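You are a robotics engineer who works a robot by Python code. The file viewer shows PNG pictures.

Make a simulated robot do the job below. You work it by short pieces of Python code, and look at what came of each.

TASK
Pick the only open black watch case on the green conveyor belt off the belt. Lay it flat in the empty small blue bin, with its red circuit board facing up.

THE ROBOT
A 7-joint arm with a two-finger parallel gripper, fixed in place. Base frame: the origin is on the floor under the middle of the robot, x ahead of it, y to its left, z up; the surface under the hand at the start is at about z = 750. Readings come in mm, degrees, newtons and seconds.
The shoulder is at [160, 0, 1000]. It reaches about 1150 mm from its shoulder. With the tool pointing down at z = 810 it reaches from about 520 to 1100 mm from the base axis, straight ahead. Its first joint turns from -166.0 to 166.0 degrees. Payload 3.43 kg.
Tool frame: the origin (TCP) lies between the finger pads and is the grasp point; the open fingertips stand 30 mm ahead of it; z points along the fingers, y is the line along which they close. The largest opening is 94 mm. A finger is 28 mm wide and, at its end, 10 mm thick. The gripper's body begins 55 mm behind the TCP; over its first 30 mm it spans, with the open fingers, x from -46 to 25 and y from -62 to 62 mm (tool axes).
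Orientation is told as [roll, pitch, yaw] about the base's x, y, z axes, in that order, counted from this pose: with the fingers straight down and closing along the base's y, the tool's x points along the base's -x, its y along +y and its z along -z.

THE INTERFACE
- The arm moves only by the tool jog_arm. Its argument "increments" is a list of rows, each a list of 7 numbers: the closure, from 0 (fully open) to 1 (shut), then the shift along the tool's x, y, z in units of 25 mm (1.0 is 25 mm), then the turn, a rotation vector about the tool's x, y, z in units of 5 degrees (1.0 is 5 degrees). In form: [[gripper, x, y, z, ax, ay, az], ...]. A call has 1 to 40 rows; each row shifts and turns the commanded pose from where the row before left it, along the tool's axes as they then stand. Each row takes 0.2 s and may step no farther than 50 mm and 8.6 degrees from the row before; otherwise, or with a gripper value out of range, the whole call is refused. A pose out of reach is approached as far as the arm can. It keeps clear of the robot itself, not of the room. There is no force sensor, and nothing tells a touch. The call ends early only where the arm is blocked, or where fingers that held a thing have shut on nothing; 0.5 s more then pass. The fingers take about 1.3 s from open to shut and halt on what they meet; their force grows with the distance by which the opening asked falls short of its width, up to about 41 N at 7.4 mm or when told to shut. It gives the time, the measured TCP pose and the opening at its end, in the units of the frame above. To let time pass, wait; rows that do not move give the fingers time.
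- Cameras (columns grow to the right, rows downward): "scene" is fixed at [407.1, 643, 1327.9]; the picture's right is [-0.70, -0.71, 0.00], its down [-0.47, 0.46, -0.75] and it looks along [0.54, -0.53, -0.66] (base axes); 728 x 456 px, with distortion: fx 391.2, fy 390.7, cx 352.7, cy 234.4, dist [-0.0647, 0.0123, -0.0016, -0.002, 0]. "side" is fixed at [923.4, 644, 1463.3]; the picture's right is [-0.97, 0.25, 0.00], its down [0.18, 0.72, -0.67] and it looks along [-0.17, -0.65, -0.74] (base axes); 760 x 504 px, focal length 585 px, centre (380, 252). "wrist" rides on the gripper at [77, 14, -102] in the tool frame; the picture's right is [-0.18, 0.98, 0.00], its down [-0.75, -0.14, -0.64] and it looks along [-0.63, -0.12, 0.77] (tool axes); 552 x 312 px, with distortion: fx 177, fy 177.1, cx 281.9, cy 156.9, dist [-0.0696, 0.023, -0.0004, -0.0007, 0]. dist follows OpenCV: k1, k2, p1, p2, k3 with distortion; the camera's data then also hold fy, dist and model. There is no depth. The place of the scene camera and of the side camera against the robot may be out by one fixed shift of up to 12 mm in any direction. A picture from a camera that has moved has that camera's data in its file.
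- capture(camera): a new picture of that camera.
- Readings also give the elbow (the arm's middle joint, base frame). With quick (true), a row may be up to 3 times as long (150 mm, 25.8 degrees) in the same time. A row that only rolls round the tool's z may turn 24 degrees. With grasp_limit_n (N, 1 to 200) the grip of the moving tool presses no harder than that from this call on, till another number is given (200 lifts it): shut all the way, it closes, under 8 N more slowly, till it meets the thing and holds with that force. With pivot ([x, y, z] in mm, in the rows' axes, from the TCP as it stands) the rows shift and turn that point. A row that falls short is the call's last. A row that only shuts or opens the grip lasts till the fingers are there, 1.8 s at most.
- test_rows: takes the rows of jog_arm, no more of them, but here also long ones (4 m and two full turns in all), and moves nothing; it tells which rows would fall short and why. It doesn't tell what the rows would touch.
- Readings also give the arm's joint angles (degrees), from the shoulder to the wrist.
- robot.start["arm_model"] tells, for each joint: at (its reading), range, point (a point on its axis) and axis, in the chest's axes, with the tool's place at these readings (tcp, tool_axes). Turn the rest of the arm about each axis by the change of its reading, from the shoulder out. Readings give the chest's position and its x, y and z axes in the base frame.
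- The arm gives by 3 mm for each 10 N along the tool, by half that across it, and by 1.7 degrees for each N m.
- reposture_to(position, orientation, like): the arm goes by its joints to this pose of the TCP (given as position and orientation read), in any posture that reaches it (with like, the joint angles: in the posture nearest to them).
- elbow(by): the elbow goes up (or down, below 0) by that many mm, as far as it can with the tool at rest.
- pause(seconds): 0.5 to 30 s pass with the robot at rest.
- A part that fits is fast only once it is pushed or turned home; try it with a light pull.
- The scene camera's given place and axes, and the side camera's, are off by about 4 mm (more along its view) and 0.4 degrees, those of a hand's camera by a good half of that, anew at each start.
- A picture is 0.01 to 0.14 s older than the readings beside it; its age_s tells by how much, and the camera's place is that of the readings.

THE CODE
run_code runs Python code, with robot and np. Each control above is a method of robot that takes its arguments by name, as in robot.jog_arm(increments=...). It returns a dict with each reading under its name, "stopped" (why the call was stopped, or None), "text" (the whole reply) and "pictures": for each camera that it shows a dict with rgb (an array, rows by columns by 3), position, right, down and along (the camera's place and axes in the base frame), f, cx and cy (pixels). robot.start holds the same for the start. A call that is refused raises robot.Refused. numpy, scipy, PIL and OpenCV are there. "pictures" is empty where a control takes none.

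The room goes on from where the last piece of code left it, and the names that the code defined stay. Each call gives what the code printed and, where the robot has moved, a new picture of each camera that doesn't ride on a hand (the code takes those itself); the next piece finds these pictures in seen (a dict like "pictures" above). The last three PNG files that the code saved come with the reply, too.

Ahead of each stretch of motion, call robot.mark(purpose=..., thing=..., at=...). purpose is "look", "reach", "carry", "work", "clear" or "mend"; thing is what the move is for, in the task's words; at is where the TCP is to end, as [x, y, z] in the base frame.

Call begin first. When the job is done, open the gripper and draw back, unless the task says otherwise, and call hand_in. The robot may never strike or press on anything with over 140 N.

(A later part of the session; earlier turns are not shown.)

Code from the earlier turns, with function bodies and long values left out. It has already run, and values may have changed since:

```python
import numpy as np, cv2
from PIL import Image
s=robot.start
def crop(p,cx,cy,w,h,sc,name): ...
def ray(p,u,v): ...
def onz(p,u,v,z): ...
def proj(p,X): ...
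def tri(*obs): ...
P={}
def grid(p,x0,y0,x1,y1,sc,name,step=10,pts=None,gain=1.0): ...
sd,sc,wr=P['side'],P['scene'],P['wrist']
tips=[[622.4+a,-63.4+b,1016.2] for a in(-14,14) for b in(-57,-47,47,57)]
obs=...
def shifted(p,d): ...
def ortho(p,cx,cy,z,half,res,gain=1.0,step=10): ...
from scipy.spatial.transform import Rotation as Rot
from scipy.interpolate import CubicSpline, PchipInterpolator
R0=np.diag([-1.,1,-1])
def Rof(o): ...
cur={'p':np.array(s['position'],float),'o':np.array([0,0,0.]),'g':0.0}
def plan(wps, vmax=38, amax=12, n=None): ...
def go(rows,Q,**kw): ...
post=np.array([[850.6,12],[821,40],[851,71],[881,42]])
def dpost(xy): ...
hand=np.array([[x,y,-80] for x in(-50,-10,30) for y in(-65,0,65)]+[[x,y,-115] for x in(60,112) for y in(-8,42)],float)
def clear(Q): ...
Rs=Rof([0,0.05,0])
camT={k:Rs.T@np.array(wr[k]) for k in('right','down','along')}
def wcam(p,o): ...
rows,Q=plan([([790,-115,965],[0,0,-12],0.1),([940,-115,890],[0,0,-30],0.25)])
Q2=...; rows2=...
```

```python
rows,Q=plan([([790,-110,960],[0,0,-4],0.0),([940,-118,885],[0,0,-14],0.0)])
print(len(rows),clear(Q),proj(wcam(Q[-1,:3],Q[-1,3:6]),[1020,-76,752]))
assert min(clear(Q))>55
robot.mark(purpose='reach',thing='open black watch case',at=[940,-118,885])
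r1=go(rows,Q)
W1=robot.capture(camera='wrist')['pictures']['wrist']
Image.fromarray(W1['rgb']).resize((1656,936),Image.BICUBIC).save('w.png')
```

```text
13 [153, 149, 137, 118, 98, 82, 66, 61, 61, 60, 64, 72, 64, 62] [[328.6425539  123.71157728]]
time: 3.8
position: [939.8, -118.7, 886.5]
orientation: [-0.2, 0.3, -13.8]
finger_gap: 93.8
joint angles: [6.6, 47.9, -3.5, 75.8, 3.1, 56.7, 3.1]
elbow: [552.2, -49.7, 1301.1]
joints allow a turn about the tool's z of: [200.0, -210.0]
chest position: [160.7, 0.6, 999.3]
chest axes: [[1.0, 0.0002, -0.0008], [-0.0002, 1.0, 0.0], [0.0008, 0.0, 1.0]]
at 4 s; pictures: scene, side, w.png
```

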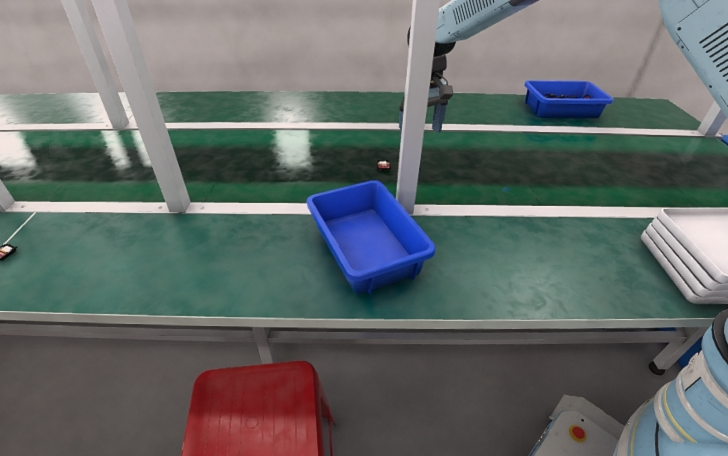

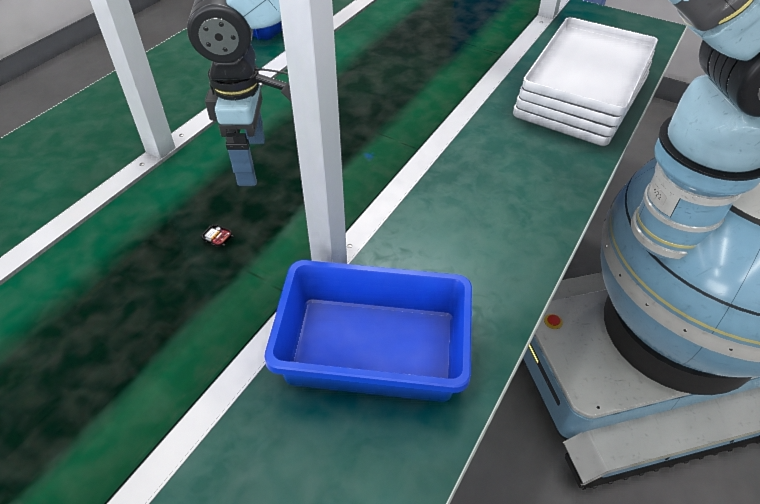

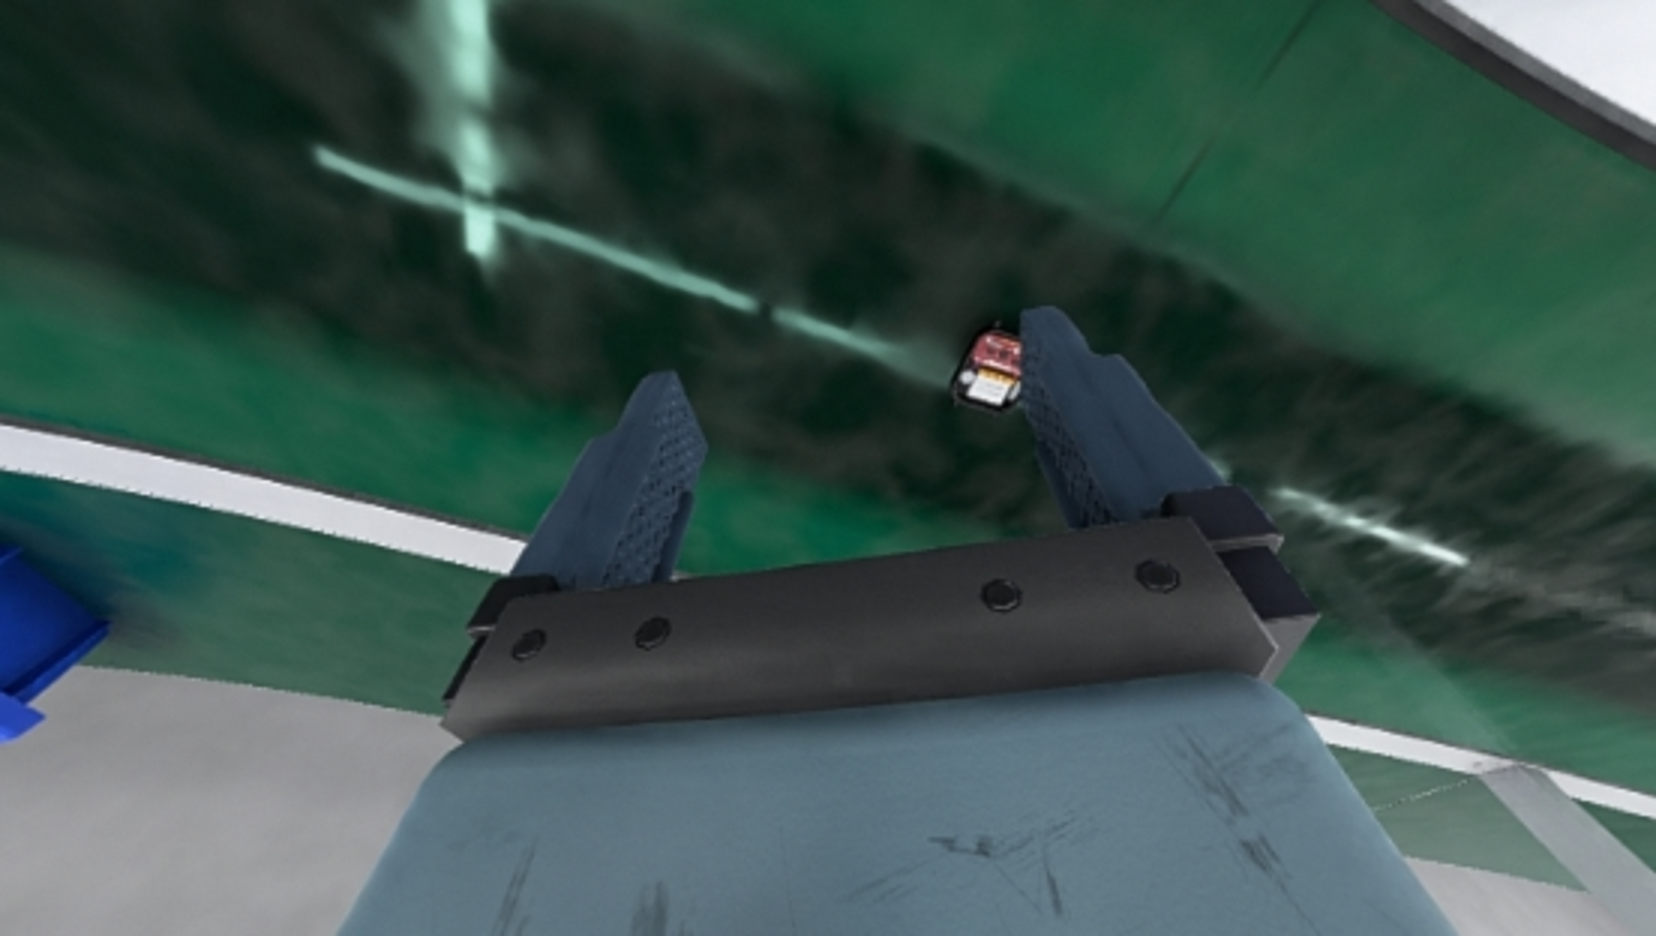

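```python
S1=dict(seen)
am=s['arm_model']
def fk(q):
    pts=[np.array(p,float) for p in am['point']]+[np.array(am['tcp'],float)]
    ax=[np.array(a,float) for a in am['axis']]
    for i in range(7):
        R=Rot.from_rotvec(ax[i]/np.linalg.norm(ax[i])*np.radians(q[i]-am['at'][i])).as_matrix()
        for j in range(i+1,8): pts[j]=pts[i]+R@(pts[j]-pts[i])
        for j in range(i+1,7): ax[j]=R@ax[j]
    return np.array(pts)+np.array(s['chest position']),ax
J,ax=fk(r1['joint angles']); print(J.round())
d=J[5]-J[4]; d/=np.linalg.norm(d)
def marks(p):
    out=[]
    for t in(60,110,160,210,260):
        c=J[5]-d*t+[0,0,6]; n=np.cross(d,c-p['position']); n/=np.linalg.norm(n)
        out+=[c+n*k for k in(-50,0,50)]
    return proj(p,out)
grid(S1['scene'],380,0,580,140,6,'b.png',pts=marks(sc))
grid(S1['side'],160,0,350,260,4,'a.png',pts=np.vstack([marks(sd),proj(sd,[J[5]+ax[5]*k+[0,0,6] for k in(0,30,50)])]),step=20)
grid(W1,305,95,355,145,16,'w.png',gain=1.5)
for z in (760,900,1050,1190): print(z,proj(sd,[[*p,z] for p in post]).round().tolist(),proj(sc,[[*p,z] for p in post]).round().tolist())
```

```text
[[ 1.600e+02  1.000e+00  8.410e+02]
 [ 1.600e+02  1.000e+00  1.001e+03]
 [ 2.700e+02 -1.200e+01  1.101e+03]
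 [ 5.550e+02 -4.800e+01  1.303e+03]
 [ 6.950e+02 -7.200e+01  1.261e+03]
 [ 9.410e+02 -1.180e+02  1.095e+03]
 [ 9.400e+02 -1.180e+02  1.025e+03]
 [ 9.400e+02 -1.180e+02  8.900e+02]]
760 [[326.0, 253.0], [348.0, 262.0], [333.0, 280.0], [311.0, 270.0]] [[410.0, 204.0], [413.0, 214.0], [394.0, 214.0], [393.0, 204.0]]
900 [[320.0, 188.0], [344.0, 197.0], [327.0, 216.0], [302.0, 205.0]] [[417.0, 153.0], [419.0, 162.0], [399.0, 162.0], [397.0, 152.0]]
1050 [[311.0, 97.0], [338.0, 106.0], [319.0, 125.0], [290.0, 115.0]] [[424.0, 84.0], [428.0, 92.0], [405.0, 92.0], [403.0, 84.0]]
1190 [[299.0, -16.0], [331.0, -8.0], [308.0, 9.0], [274.0, -0.0]] [[433.0, 5.0], [438.0, 10.0], [412.0, 9.0], [409.0, 4.0]]
at 4 s; pictures: b.png, a.png, w.png
```

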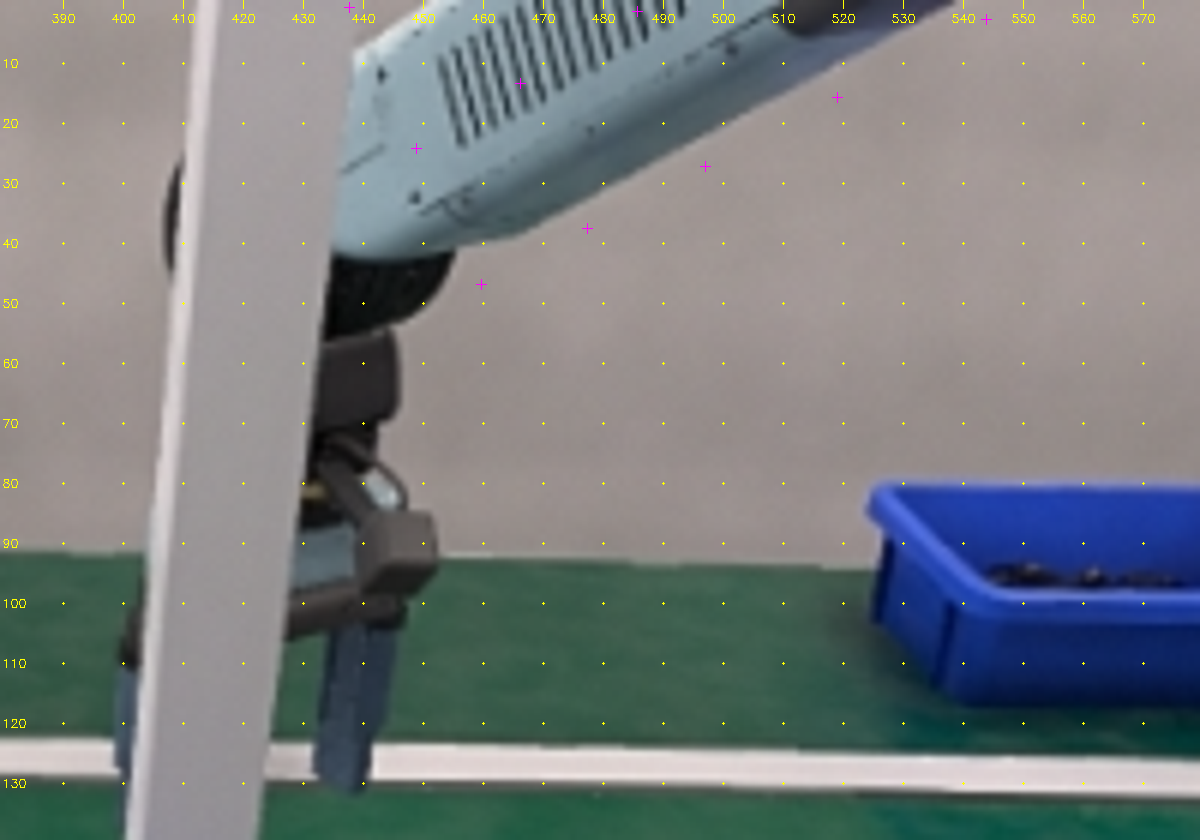

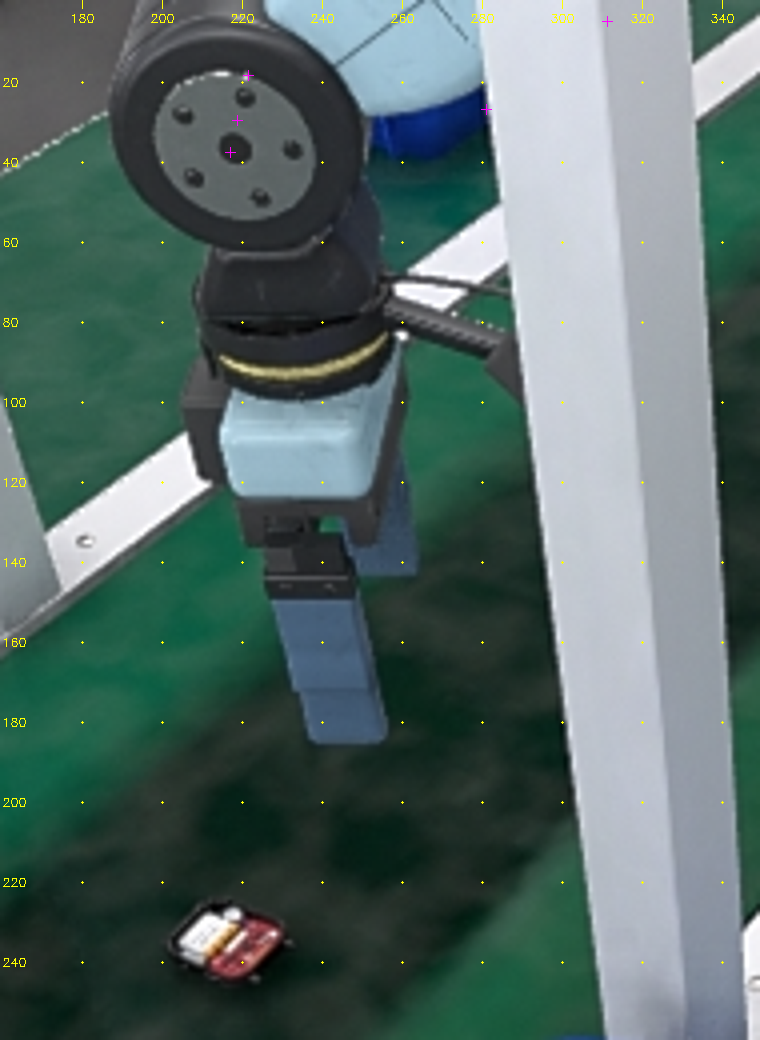

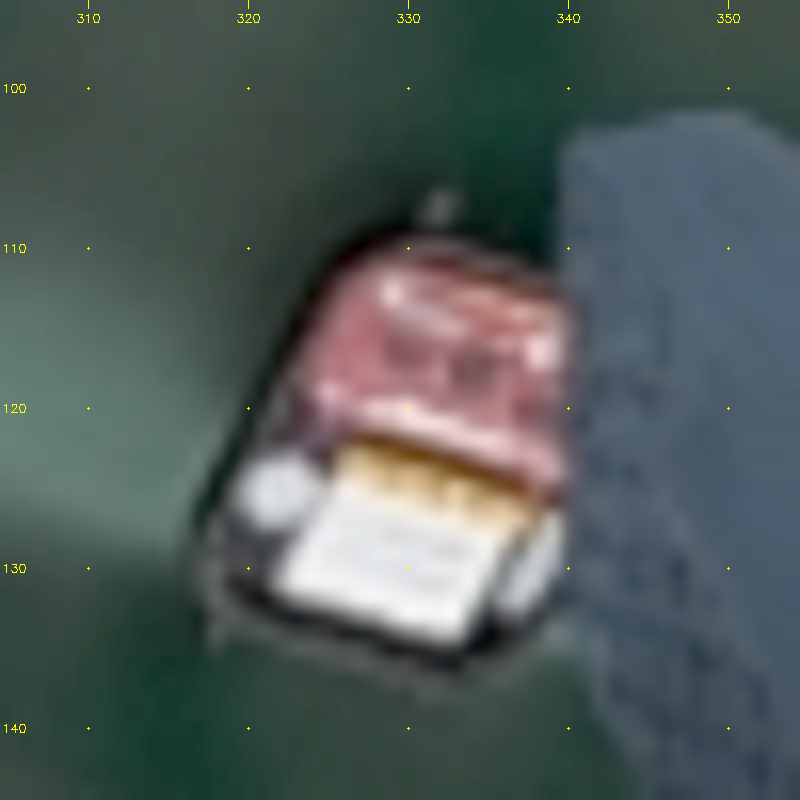

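```python
sdc=shifted(sd,np.array([0,1.3,-5.8])); scc=shifted(sc,np.array([0,1.3,-5.8]))
print('motor',tri((sdc,217.7,228),(W1,322,125.3)),'dot',tri((sdc,227.8,232.8),(W1,329.2,112.7)))
rows,Q=plan([([995,-93,850],[0,0,-31],0.18),([1020,-77,808],[0,0,-41],0.3)],vmax=32,amax=12)
print(len(rows),clear(Q))
assert min(clear(Q))>50
robot.mark(purpose='reach',thing='open black watch case',at=[1020,-77,808])
r2=go(rows,Q)
W2=robot.capture(camera='wrist')['pictures']['wrist']
Image.fromarray(W2['rgb']).resize((1656,936),Image.BICUBIC).save('w.png')
```

```text
motor (array([1016.4,  -86.7,  753.7]), [0.7, 0.7]) dot (array([1000.8,  -71.2,  753.6]), [0.8, 0.8])
8 [62, 59, 51, 47, 53, 59, 71, 71, 71]
Traceback (most recent call last):
  File "code9", line 6, in <module>
    assert min(clear(Q))>50
           ^^^^^^^^^^^^^^^^
AssertionError
at 4 s; pictures: none, as the robot has not moved
```

```python
robot.mark(purpose='reach',thing='open black watch case',at=[1020,-77,808])
r2=go(rows,Q)
W2=robot.capture(camera='wrist')['pictures']['wrist']
Image.fromarray(W2['rgb']).resize((1656,936),Image.BICUBIC).save('w.png')
```

```text
time: 5.9
position: [1019.1, -78.1, 808.3]
orientation: [-0.1, 0.1, -40.7]
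finger_gap: 66.5
joint angles: [1.0, 61.9, -9.1, 58.3, 9.2, 60.6, 30.8]
elbow: [619.9, -13.8, 1196.9]
joints allow a turn about the tool's z of: [160.0, -230.0]
chest position: [160.8, 0.6, 999.3]
chest axes: [[1.0, 0.0001, -0.0009], [-0.0001, 1.0, 0.0], [0.0009, 0.0, 1.0]]
at 6 s; pictures: scene, side, w.png
```

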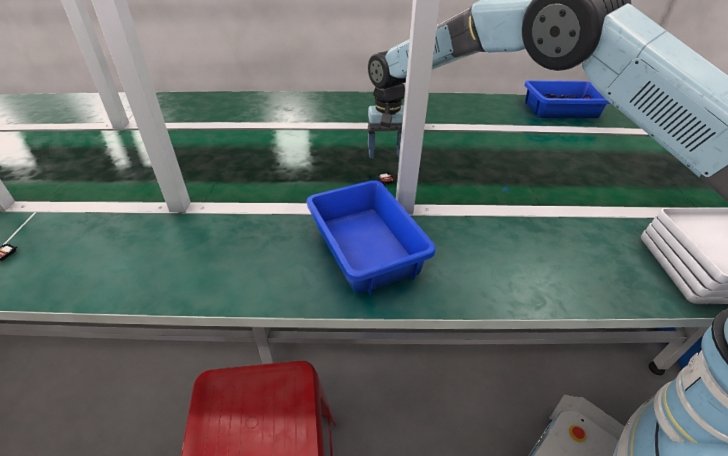

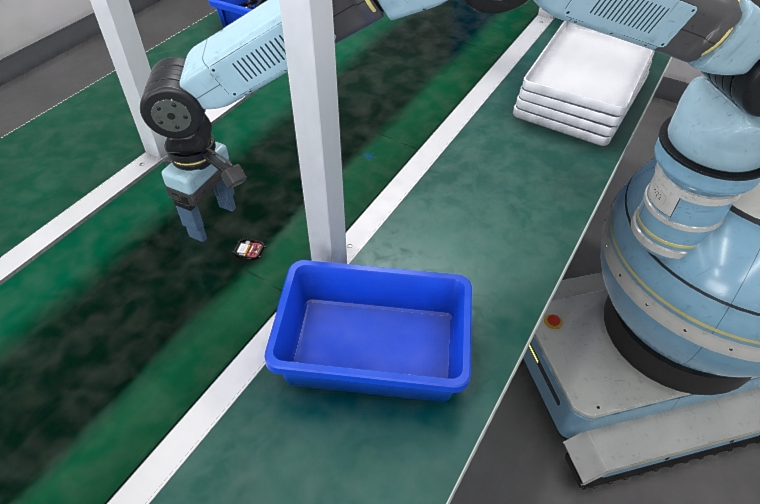

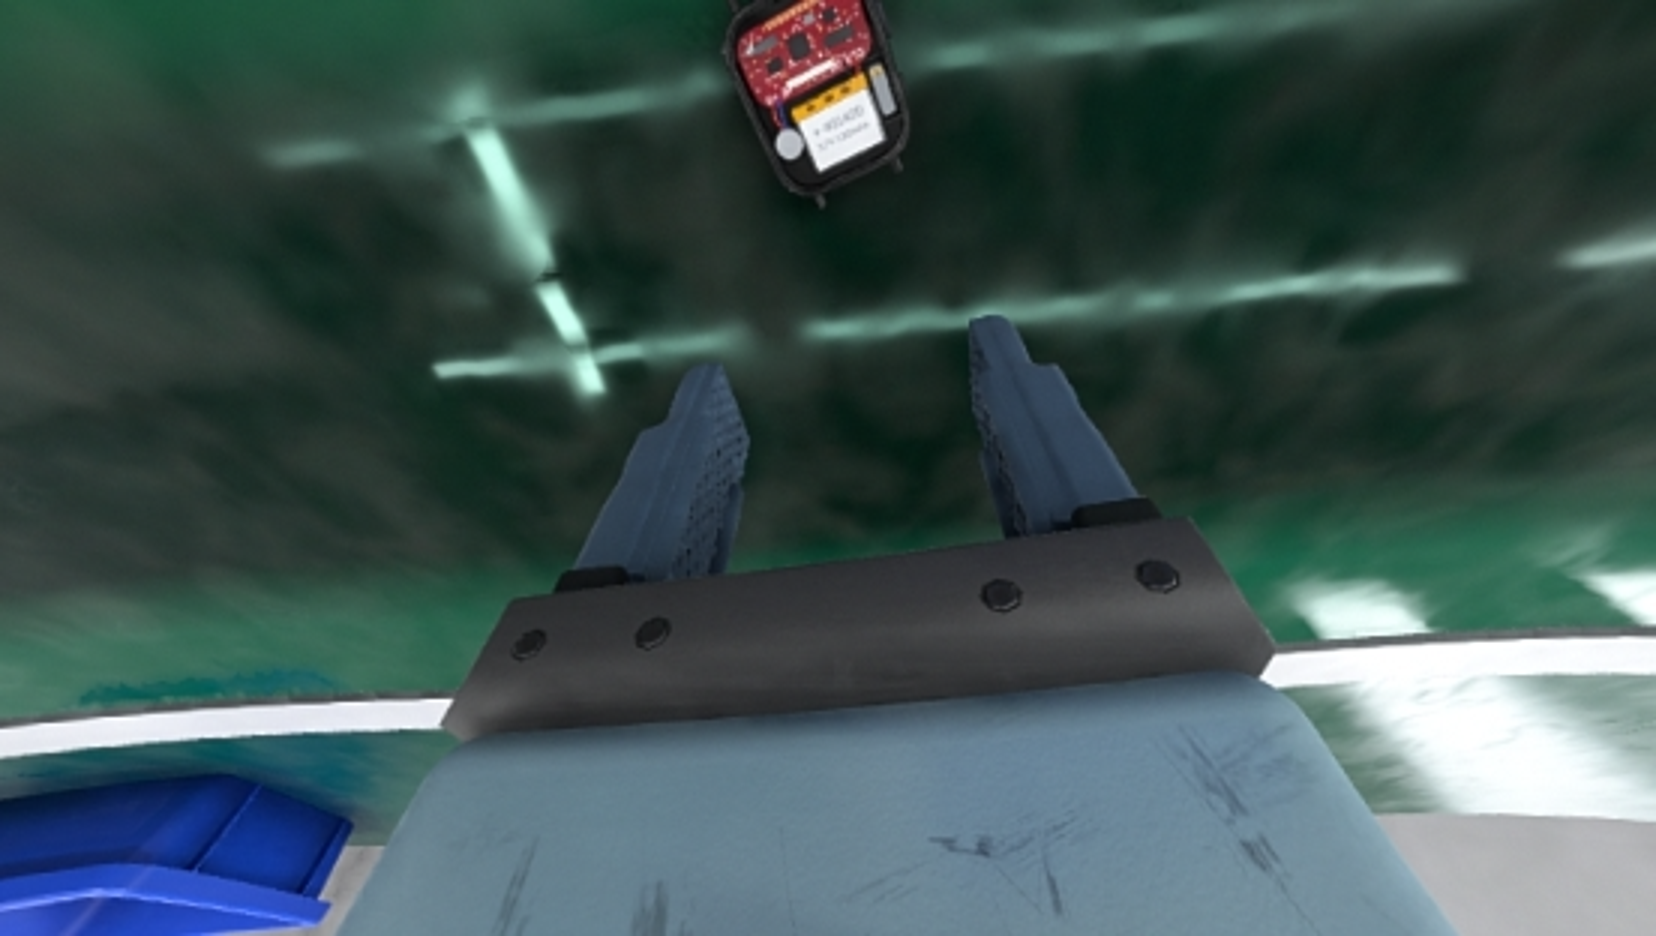

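```python
S2=dict(seen)
P2={c:robot.capture(camera=c)['pictures'][c] for c in('scene','side','wrist')}
D=np.array([0,1.3,-5.8])
Image.fromarray(np.hstack([ortho(W2,978,-42,753.5,45,7,1.8),ortho(P2['wrist'],978,-42,753.5,45,7,1.8)])).save('w.png')
Image.fromarray(np.hstack([ortho(shifted(P2['side'],D),978,-42,753.5,45,7,1.8),ortho(shifted(P2['scene'],D),978,-42,753.5,45,7,1.8)])).save('b.png')
J,ax=fk(r2['joint angles']); print(J.round())
d=J[5]-J[4]; d/=np.linalg.norm(d)
grid(P2['side'],120,0,460,290,4,'a.png',pts=marks(sd),step=20)
```

```text
[[ 1.600e+02  1.000e+00  8.410e+02]
 [ 1.600e+02  1.000e+00  1.001e+03]
 [ 2.920e+02 -2.000e+00  1.071e+03]
 [ 6.190e+02 -1.400e+01  1.198e+03]
 [ 7.620e+02 -3.200e+01  1.166e+03]
 [ 1.019e+03 -7.700e+01  1.017e+03]
 [ 1.019e+03 -7.700e+01  9.470e+02]
 [ 1.019e+03 -7.700e+01  8.120e+02]]
at 6 s; pictures: w.png, b.png, a.png
```

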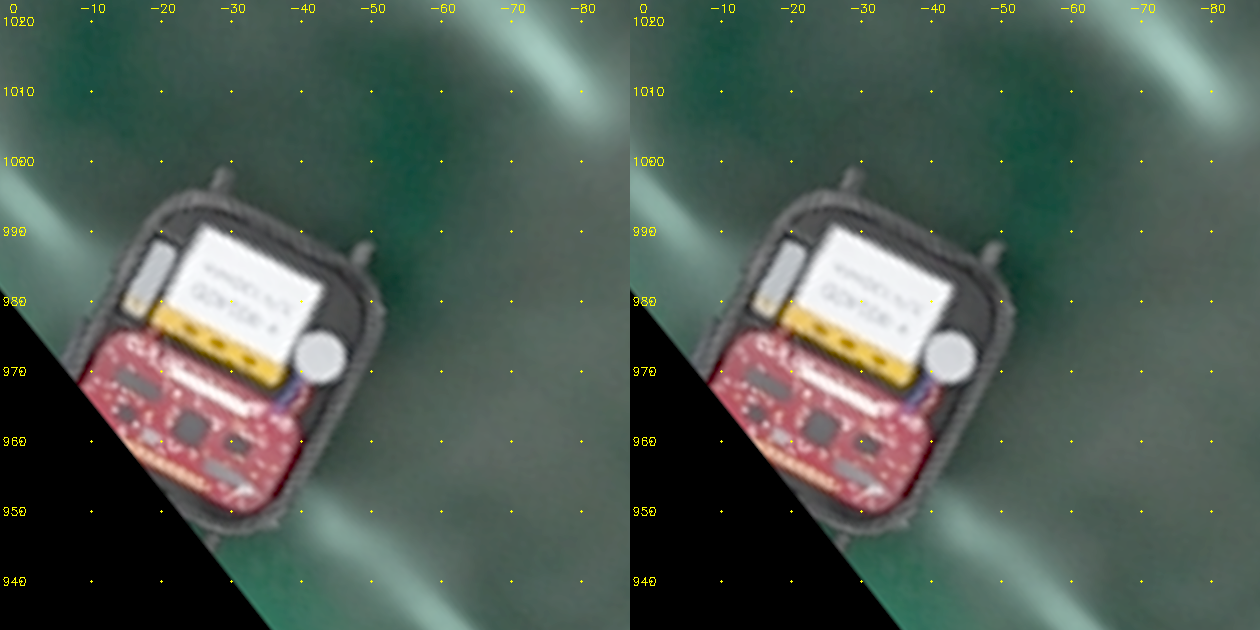

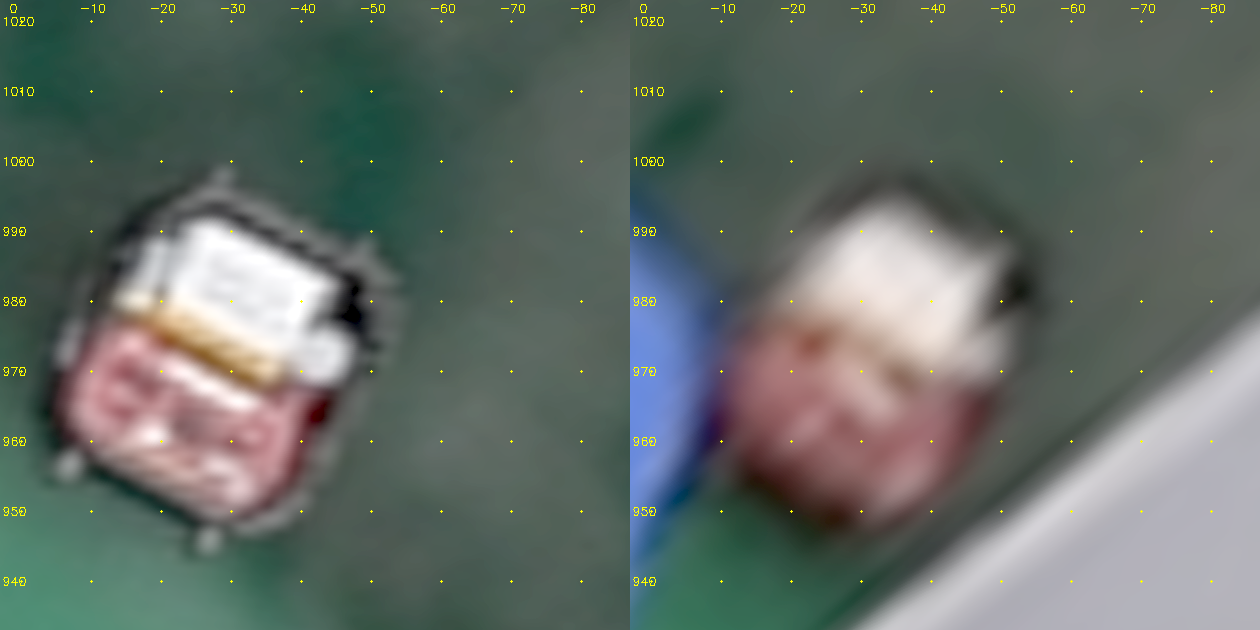

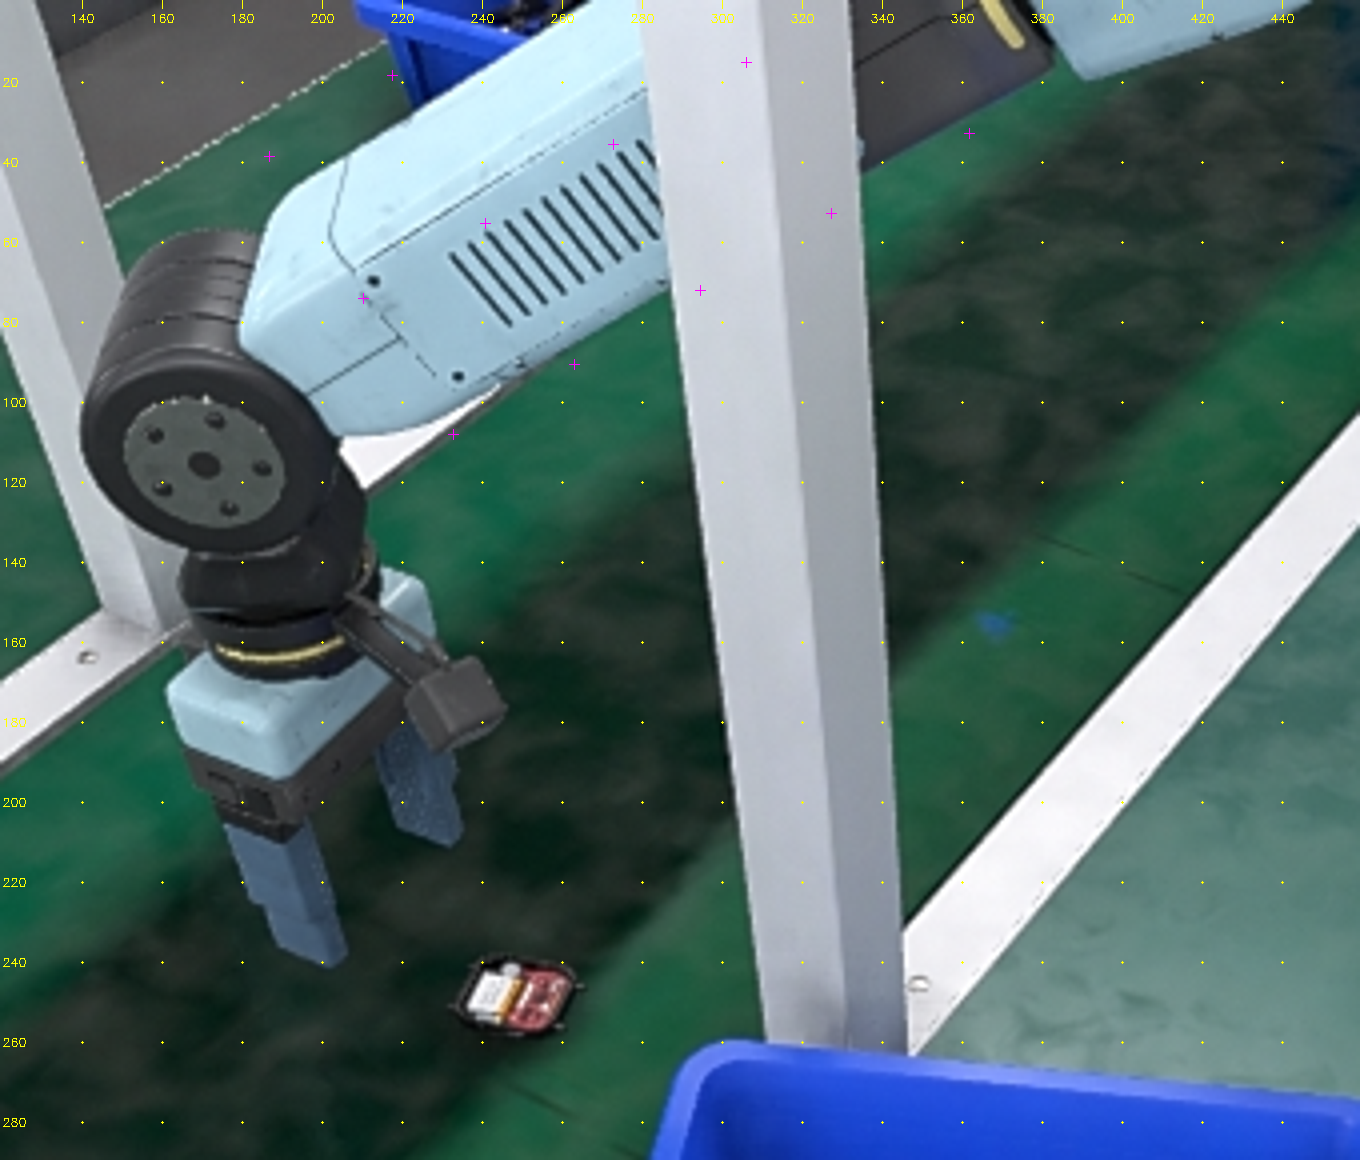

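```python
def fkR(q):
    J,ax=fk(q); R=np.array(am['tool_axes'],float).T
    Rt=np.eye(3)
    for i in range(7):
        a=np.array(am['axis'][i]);Rt=Rt@Rot.from_rotvec(a/np.linalg.norm(a)*np.radians(q[i]-am['at'][i])).as_matrix()
    return J,ax,Rt@R
def jac(J,ax): return np.array([np.r_[np.cross(ax[i],J[7]-J[i])/1000,ax[i]] for i in range(7)]).T
def ik(q,p,o,it=6):
    q=np.array(q,float)
    for _ in range(it):
        J,ax,R=fkR(q)
        e=np.r_[(np.array(p)+[0,0,3.3]-J[7])/1000,Rot.from_matrix(Rof(o)@R.T).as_rotvec()]
        q+=np.degrees(np.linalg.pinv(jac(J,ax))@e)
    return q
def sim(q,Q):
    out=[np.array(q,float)]
    for a,b in zip(Q[:-1],Q[1:]):
        for t in(.5,1): 
            c=a+(b-a)*t; q=ik(q,c[:3],c[3:6],3)
        out.append(q)
    return out
print(sim(r1['joint angles'],Q)[-1].round(1),r2['joint angles'])
def cambox(p,o,h=14,back=26,front=0):
    c=wcam(p,o)
    return [c['position']+c['right']*a+c['down']*b+c['along']*l for a in(-h,h) for b in(-h,h) for l in(front,-back)]
def tipsof(r,z=30):
    R=Rof(r['orientation']);g=r['finger_gap']/2
    return [np.array(r['position'])+R@[a,b,z] for a in(-14,14) for b in(-g-10,-g,g,g+10)]
grid(P2['side'],155,130,285,270,8,'a.png',pts=proj(sdc,cambox(r2['position'],r2['orientation'])+tipsof(r2)),gain=1.4)
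grid(sc,520,25,655,145,8,'b.png',pts=proj(scc,cambox(s['position'],s['orientation'])+tipsof(s)),gain=1.4)
grid(P2['scene'],355,40,455,195,7,'w.png',pts=proj(scc,cambox(r2['position'],r2['orientation'])+tipsof(r2)),gain=1.4)
```

```text
[ 1.  62.1 -9.2 58.1  9.3 60.5 31.1] [1.0, 61.9, -9.1, 58.3, 9.2, 60.6, 30.8]
at 6 s; pictures: a.png, b.png, w.png
```

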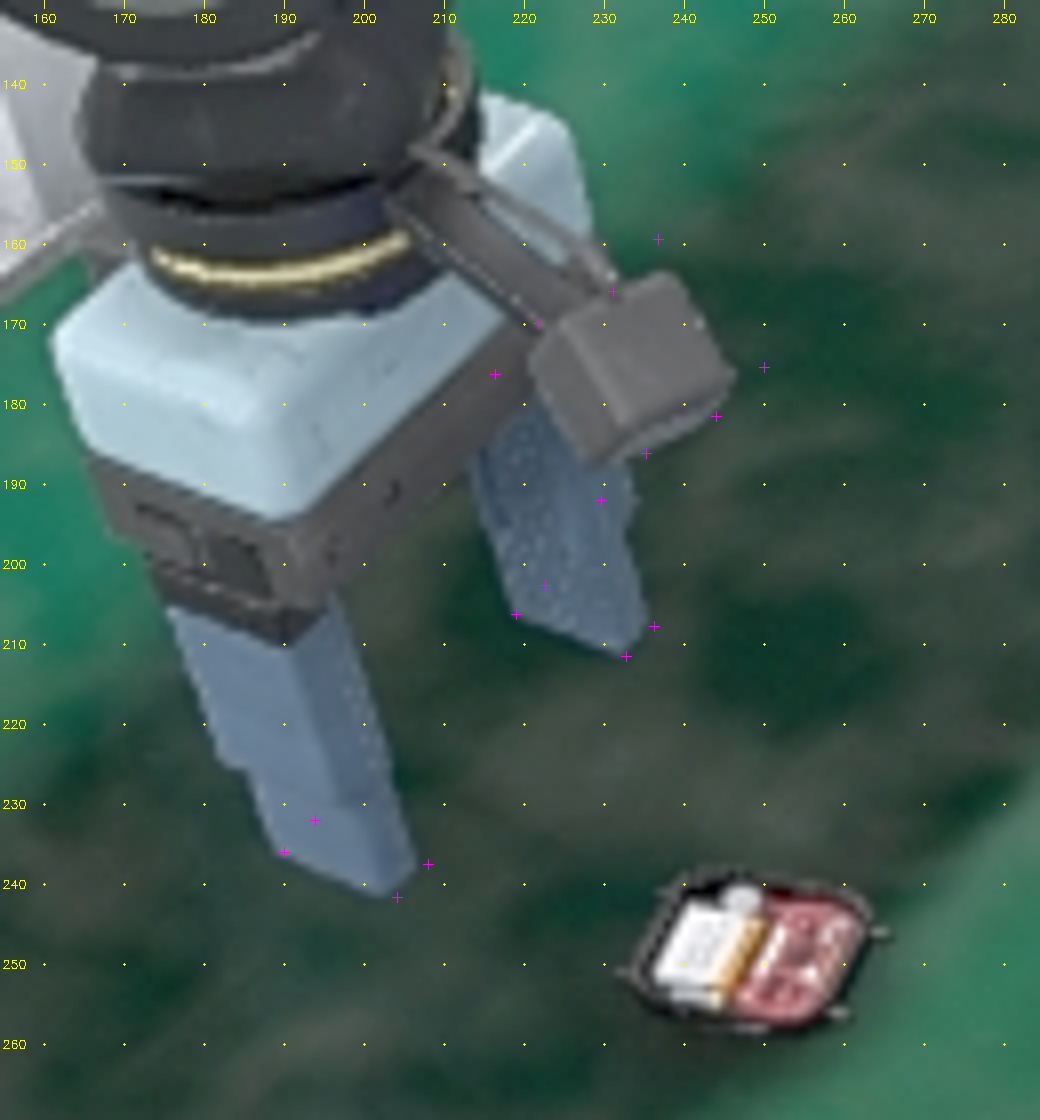

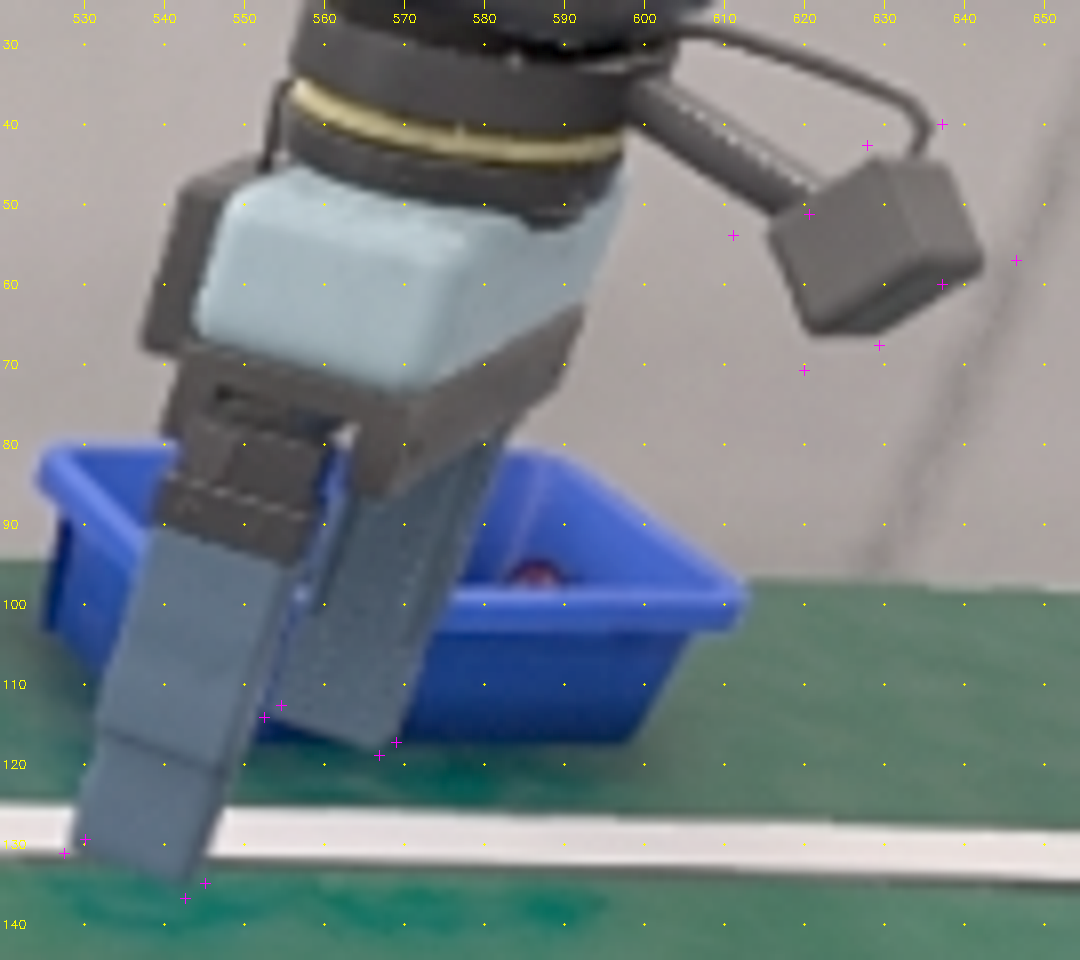

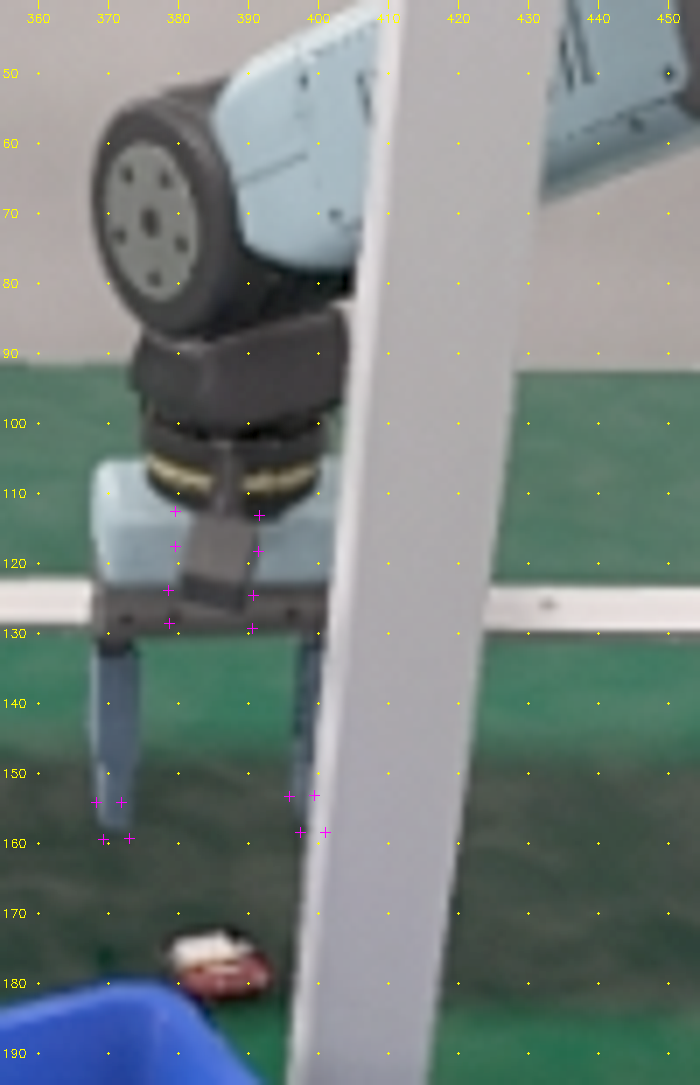

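```python
from scipy.optimize import least_squares
def postc(v):
    cx,cy,h,a=v; return np.array([[cx+h*1.4142*np.cos(np.radians(a+k)),cy+h*1.4142*np.sin(np.radians(a+k))] for k in(-90,180,90,0)])
ob=[(sdc,3,304,203),(sdc,3,310.5,258),(sdc,3,279,2),(sdc,2,326.5,203),(sdc,2,331,258),(sdc,2,310,2),(sdc,1,343.5,203),(sdc,1,346.5,260),(sdc,1,331.5,2),
    (scc,1,420.5,152),(scc,1,413,212),(scc,1,433.5,50),(scc,2,401,152),(scc,3,398.7,152),(wr,0,325,144.5),(wr,0,335,178),(wr,1,334.5,135),(wr,1,355.5,176)]
def res(v):
    C=postc(v);out=[]
    for p,k,u,w in ob:
        o,r=ray(p,u,w);r=r[:2]/np.linalg.norm(r[:2]);dd=C[k]-o[:2];out.append(r[0]*dd[1]-r[1]*dd[0])
    return out+[(v[3]-0)*2]
f=least_squares(res,[851,42,20,0]);print(f.x.round(1),np.round(f.fun,1));post=postc(f.x);print(post.round(1))
J,ax=fk(r2['joint angles'])
for a,b in(((212.7,69.6),(397.8,51)),((233.8,93.4),(402.5,70.2)),((170.5,115.5),(376,71))):
    X,e=tri((sdc,*a),(scc,*b));print('lateral',(X-J[5])@ax[5],e)
print('motor',tri((sdc,247,241.9),(W2,263,47.5)))
# belt height by matching the belt's texture
def hp(a):
    g=a[...,0].astype(np.float32)-0.5*a[...,1]; return cv2.GaussianBlur(g,(0,0),1.5)-cv2.GaussianBlur(g,(0,0),8)
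for A,B,c,h in((sdc,W1,(960,-130),30),(sdc,W1,(955,-40),25),(shifted(S1['side'],D),W2,(1040,-10),22),(W1,W2,(950,-110),25),(sdc,W2,(950,-110),25)):
    zs=np.arange(732,760,1.);sc_=[np.corrcoef(hp(ortho(A,*c,z,h,1,1.5,5000)).ravel(),hp(ortho(B,*c,z,h,1,1.5,5000)).ravel())[0,1] for z in zs]
    print(c,zs[np.argmax(sc_)],round(max(sc_),2))
```

```text
[ 8.495e+02  4.300e+01  1.990e+01 -2.000e-01] [-0.5 -1.6  1.2 -0.8 -1.8  1.4 -1.3 -2.3 -0.5  1.1  1.3  2.2  0.7  0.7
 -1.   0.2  1.7 -5.4 -0.4]
[[849.5  14.8]
 [821.3  43.1]
 [849.6  71.2]
 [877.8  42.9]]
lateral 33.19214471278086 [1.2, 1.2]
lateral 32.90259797594127 [1.0, 1.0]
lateral 38.78305497549532 [1.3, 1.3]
motor (array([972.3, -42.2, 754.5]), [0.2, 0.2])
(960, -130) 745.0 0.53
(955, -40) 745.0 0.74
(1040, -10) 746.0 0.97
(950, -110) 736.0 0.48
(950, -110) 735.0 0.45
at 6 s; pictures: none, as the robot has not moved
```

```python
def armclear(q):
    J,ax=fk(q); e=J[5]+(J[4]-J[5])*1.45
    return min(dpost((J[5]+(e-J[5])*t)[:2]) for t in np.linspace(0,1,40))-37
body=np.array([[x,y,z] for x in(-48,-10,28) for y in(-65,-30,0,30,65) for z in(-55,-115)],float)
def handclear(c):
    pts=[c[:3]+Rof(c[3:6])@h for h in body]+cambox(c[:3],c[3:6])
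    return min(dpost(p[:2]) for p in pts)
C=np.array([971.5,-28.5]); yaw=-28.
def gpose(th,up=0,C=C,yaw=yaw,z0=746.5):
    o=[0,th,yaw];R=Rof(o)
    tip=np.r_[C,z0+14*np.sin(np.radians(th))]
    return tip-R[:,2]*(30+up),o
print('now',armclear(r2['joint angles']))
for th in(0,8,12,15,20,25):
    rows,Q=plan([(*gpose(th,18),.3),(*gpose(th),.3)],vmax=20,amax=10)
    qs=sim(r2['joint angles'],Q)
    print(th,Q[-1].round(1),'arm',[int(armclear(q)) for q in qs],'hand',[int(handclear(c)) for c in Q],qs[-1].round(0))
```

```text
now 24.312214099065542
0 [ 9.715e+02 -2.850e+01  7.765e+02  0.000e+00  0.000e+00 -2.800e+01
  3.000e-01] arm [24, 22, 16, 8, 0, -6, -6, -6] hand [81, 76, 63, 45, 28, 14, 14, 14] [-1. 58. -6. 72.  7. 51. 22.]
8 [ 9.752e+02 -3.050e+01  7.782e+02  0.000e+00  8.000e+00 -2.800e+01
  3.000e-01] arm [24, 23, 22, 19, 15, 12, 7, 6, 6] hand [81, 79, 72, 63, 55, 46, 36, 34, 34] [ 1. 61. -4. 64.  8. 62. 20.]
12 [ 9.770e+02 -3.140e+01  7.788e+02  0.000e+00  1.200e+01 -2.800e+01
  3.000e-01] arm [24, 24, 23, 23, 21, 18, 14, 12, 12] hand [81, 79, 75, 69, 63, 58, 49, 45, 45] [ 2. 63. -4. 60.  9. 68. 20.]
15 [ 9.784e+02 -3.210e+01  7.791e+02  0.000e+00  1.500e+01 -2.800e+01
  3.000e-01] arm [24, 24, 25, 25, 25, 24, 22, 19, 17, 17] hand [81, 80, 77, 74, 71, 68, 65, 58, 54, 53] [ 2. 65. -3. 57.  9. 72. 20.]
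20 [ 9.806e+02 -3.330e+01  7.795e+02  0.000e+00  2.000e+01 -2.800e+01
  3.000e-01] arm [24, 24, 26, 28, 30, 30, 30, 30, 27, 25, 25] hand [81, 81, 80, 80, 79, 79, 79, 79, 74, 68, 67] [ 3. 68. -2. 51. 10. 80. 20.]
25 [ 9.827e+02 -3.450e+01  7.796e+02  0.000e+00  2.500e+01 -2.800e+01
  3.000e-01] arm [24, 25, 28, 31, 33, 35, 36, 37, 37, 34, 32, 32] hand [81, 81, 82, 84, 85, 87, 90, 92, 93, 91, 84, 82] [ 4. 71. -2. 44. 11. 88. 20.]
at 6 s; pictures: none, as the robot has not moved
```

```python
np.set_printoptions(suppress=True)
TH=16
p,o=gpose(TH,20)
rows,Q=plan([(p,o,.3)],vmax=24,amax=10)
qs=sim(r2['joint angles'],Q)
print(p,[int(armclear(q)) for q in qs],[int(handclear(c)) for c in Q])
robot.mark(purpose='reach',thing='open black watch case',at=[float(x) for x in p])
r3=go(rows,Q)
P3={c:robot.capture(camera=c)['pictures'][c] for c in('side','wrist')};W3=P3['wrist']
Image.fromarray(W3['rgb']).resize((1656,936),Image.BICUBIC).save('w.png')
Image.fromarray(ortho(W3,972,-28,754,55,7,1.8)).save('b.png')
grid(P3['side'],195,180,305,280,9,'a.png',pts=proj(sdc,tipsof(r3)),gain=1.4)
print(armclear(r3['joint angles']))
```

```text
[983.66866699 -34.97019501 798.42200778] [24, 24, 25, 25, 25, 24, 22, 21, 21] [81, 80, 77, 73, 70, 67, 64, 62, 61]
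time: 8.0
position: [983.3, -34.9, 798.8]
orientation: [-0.3, 16.0, -28.2]
finger_gap: 66.5
joint angles: [2.7, 64.7, -3.2, 54.4, 9.3, 75.9, 20.3]
elbow: [626.7, -24.0, 1172.7]
joints allow a turn about the tool's z of: [170.0, -210.0]
chest position: [160.8, 0.6, 999.3]
chest axes: [[1.0, 0.0001, -0.0009], [-0.0001, 1.0, 0.0], [0.0009, 0.0, 1.0]]
21.109488053400327
at 8 s; pictures: scene, side, w.png, b.png, a.png
```

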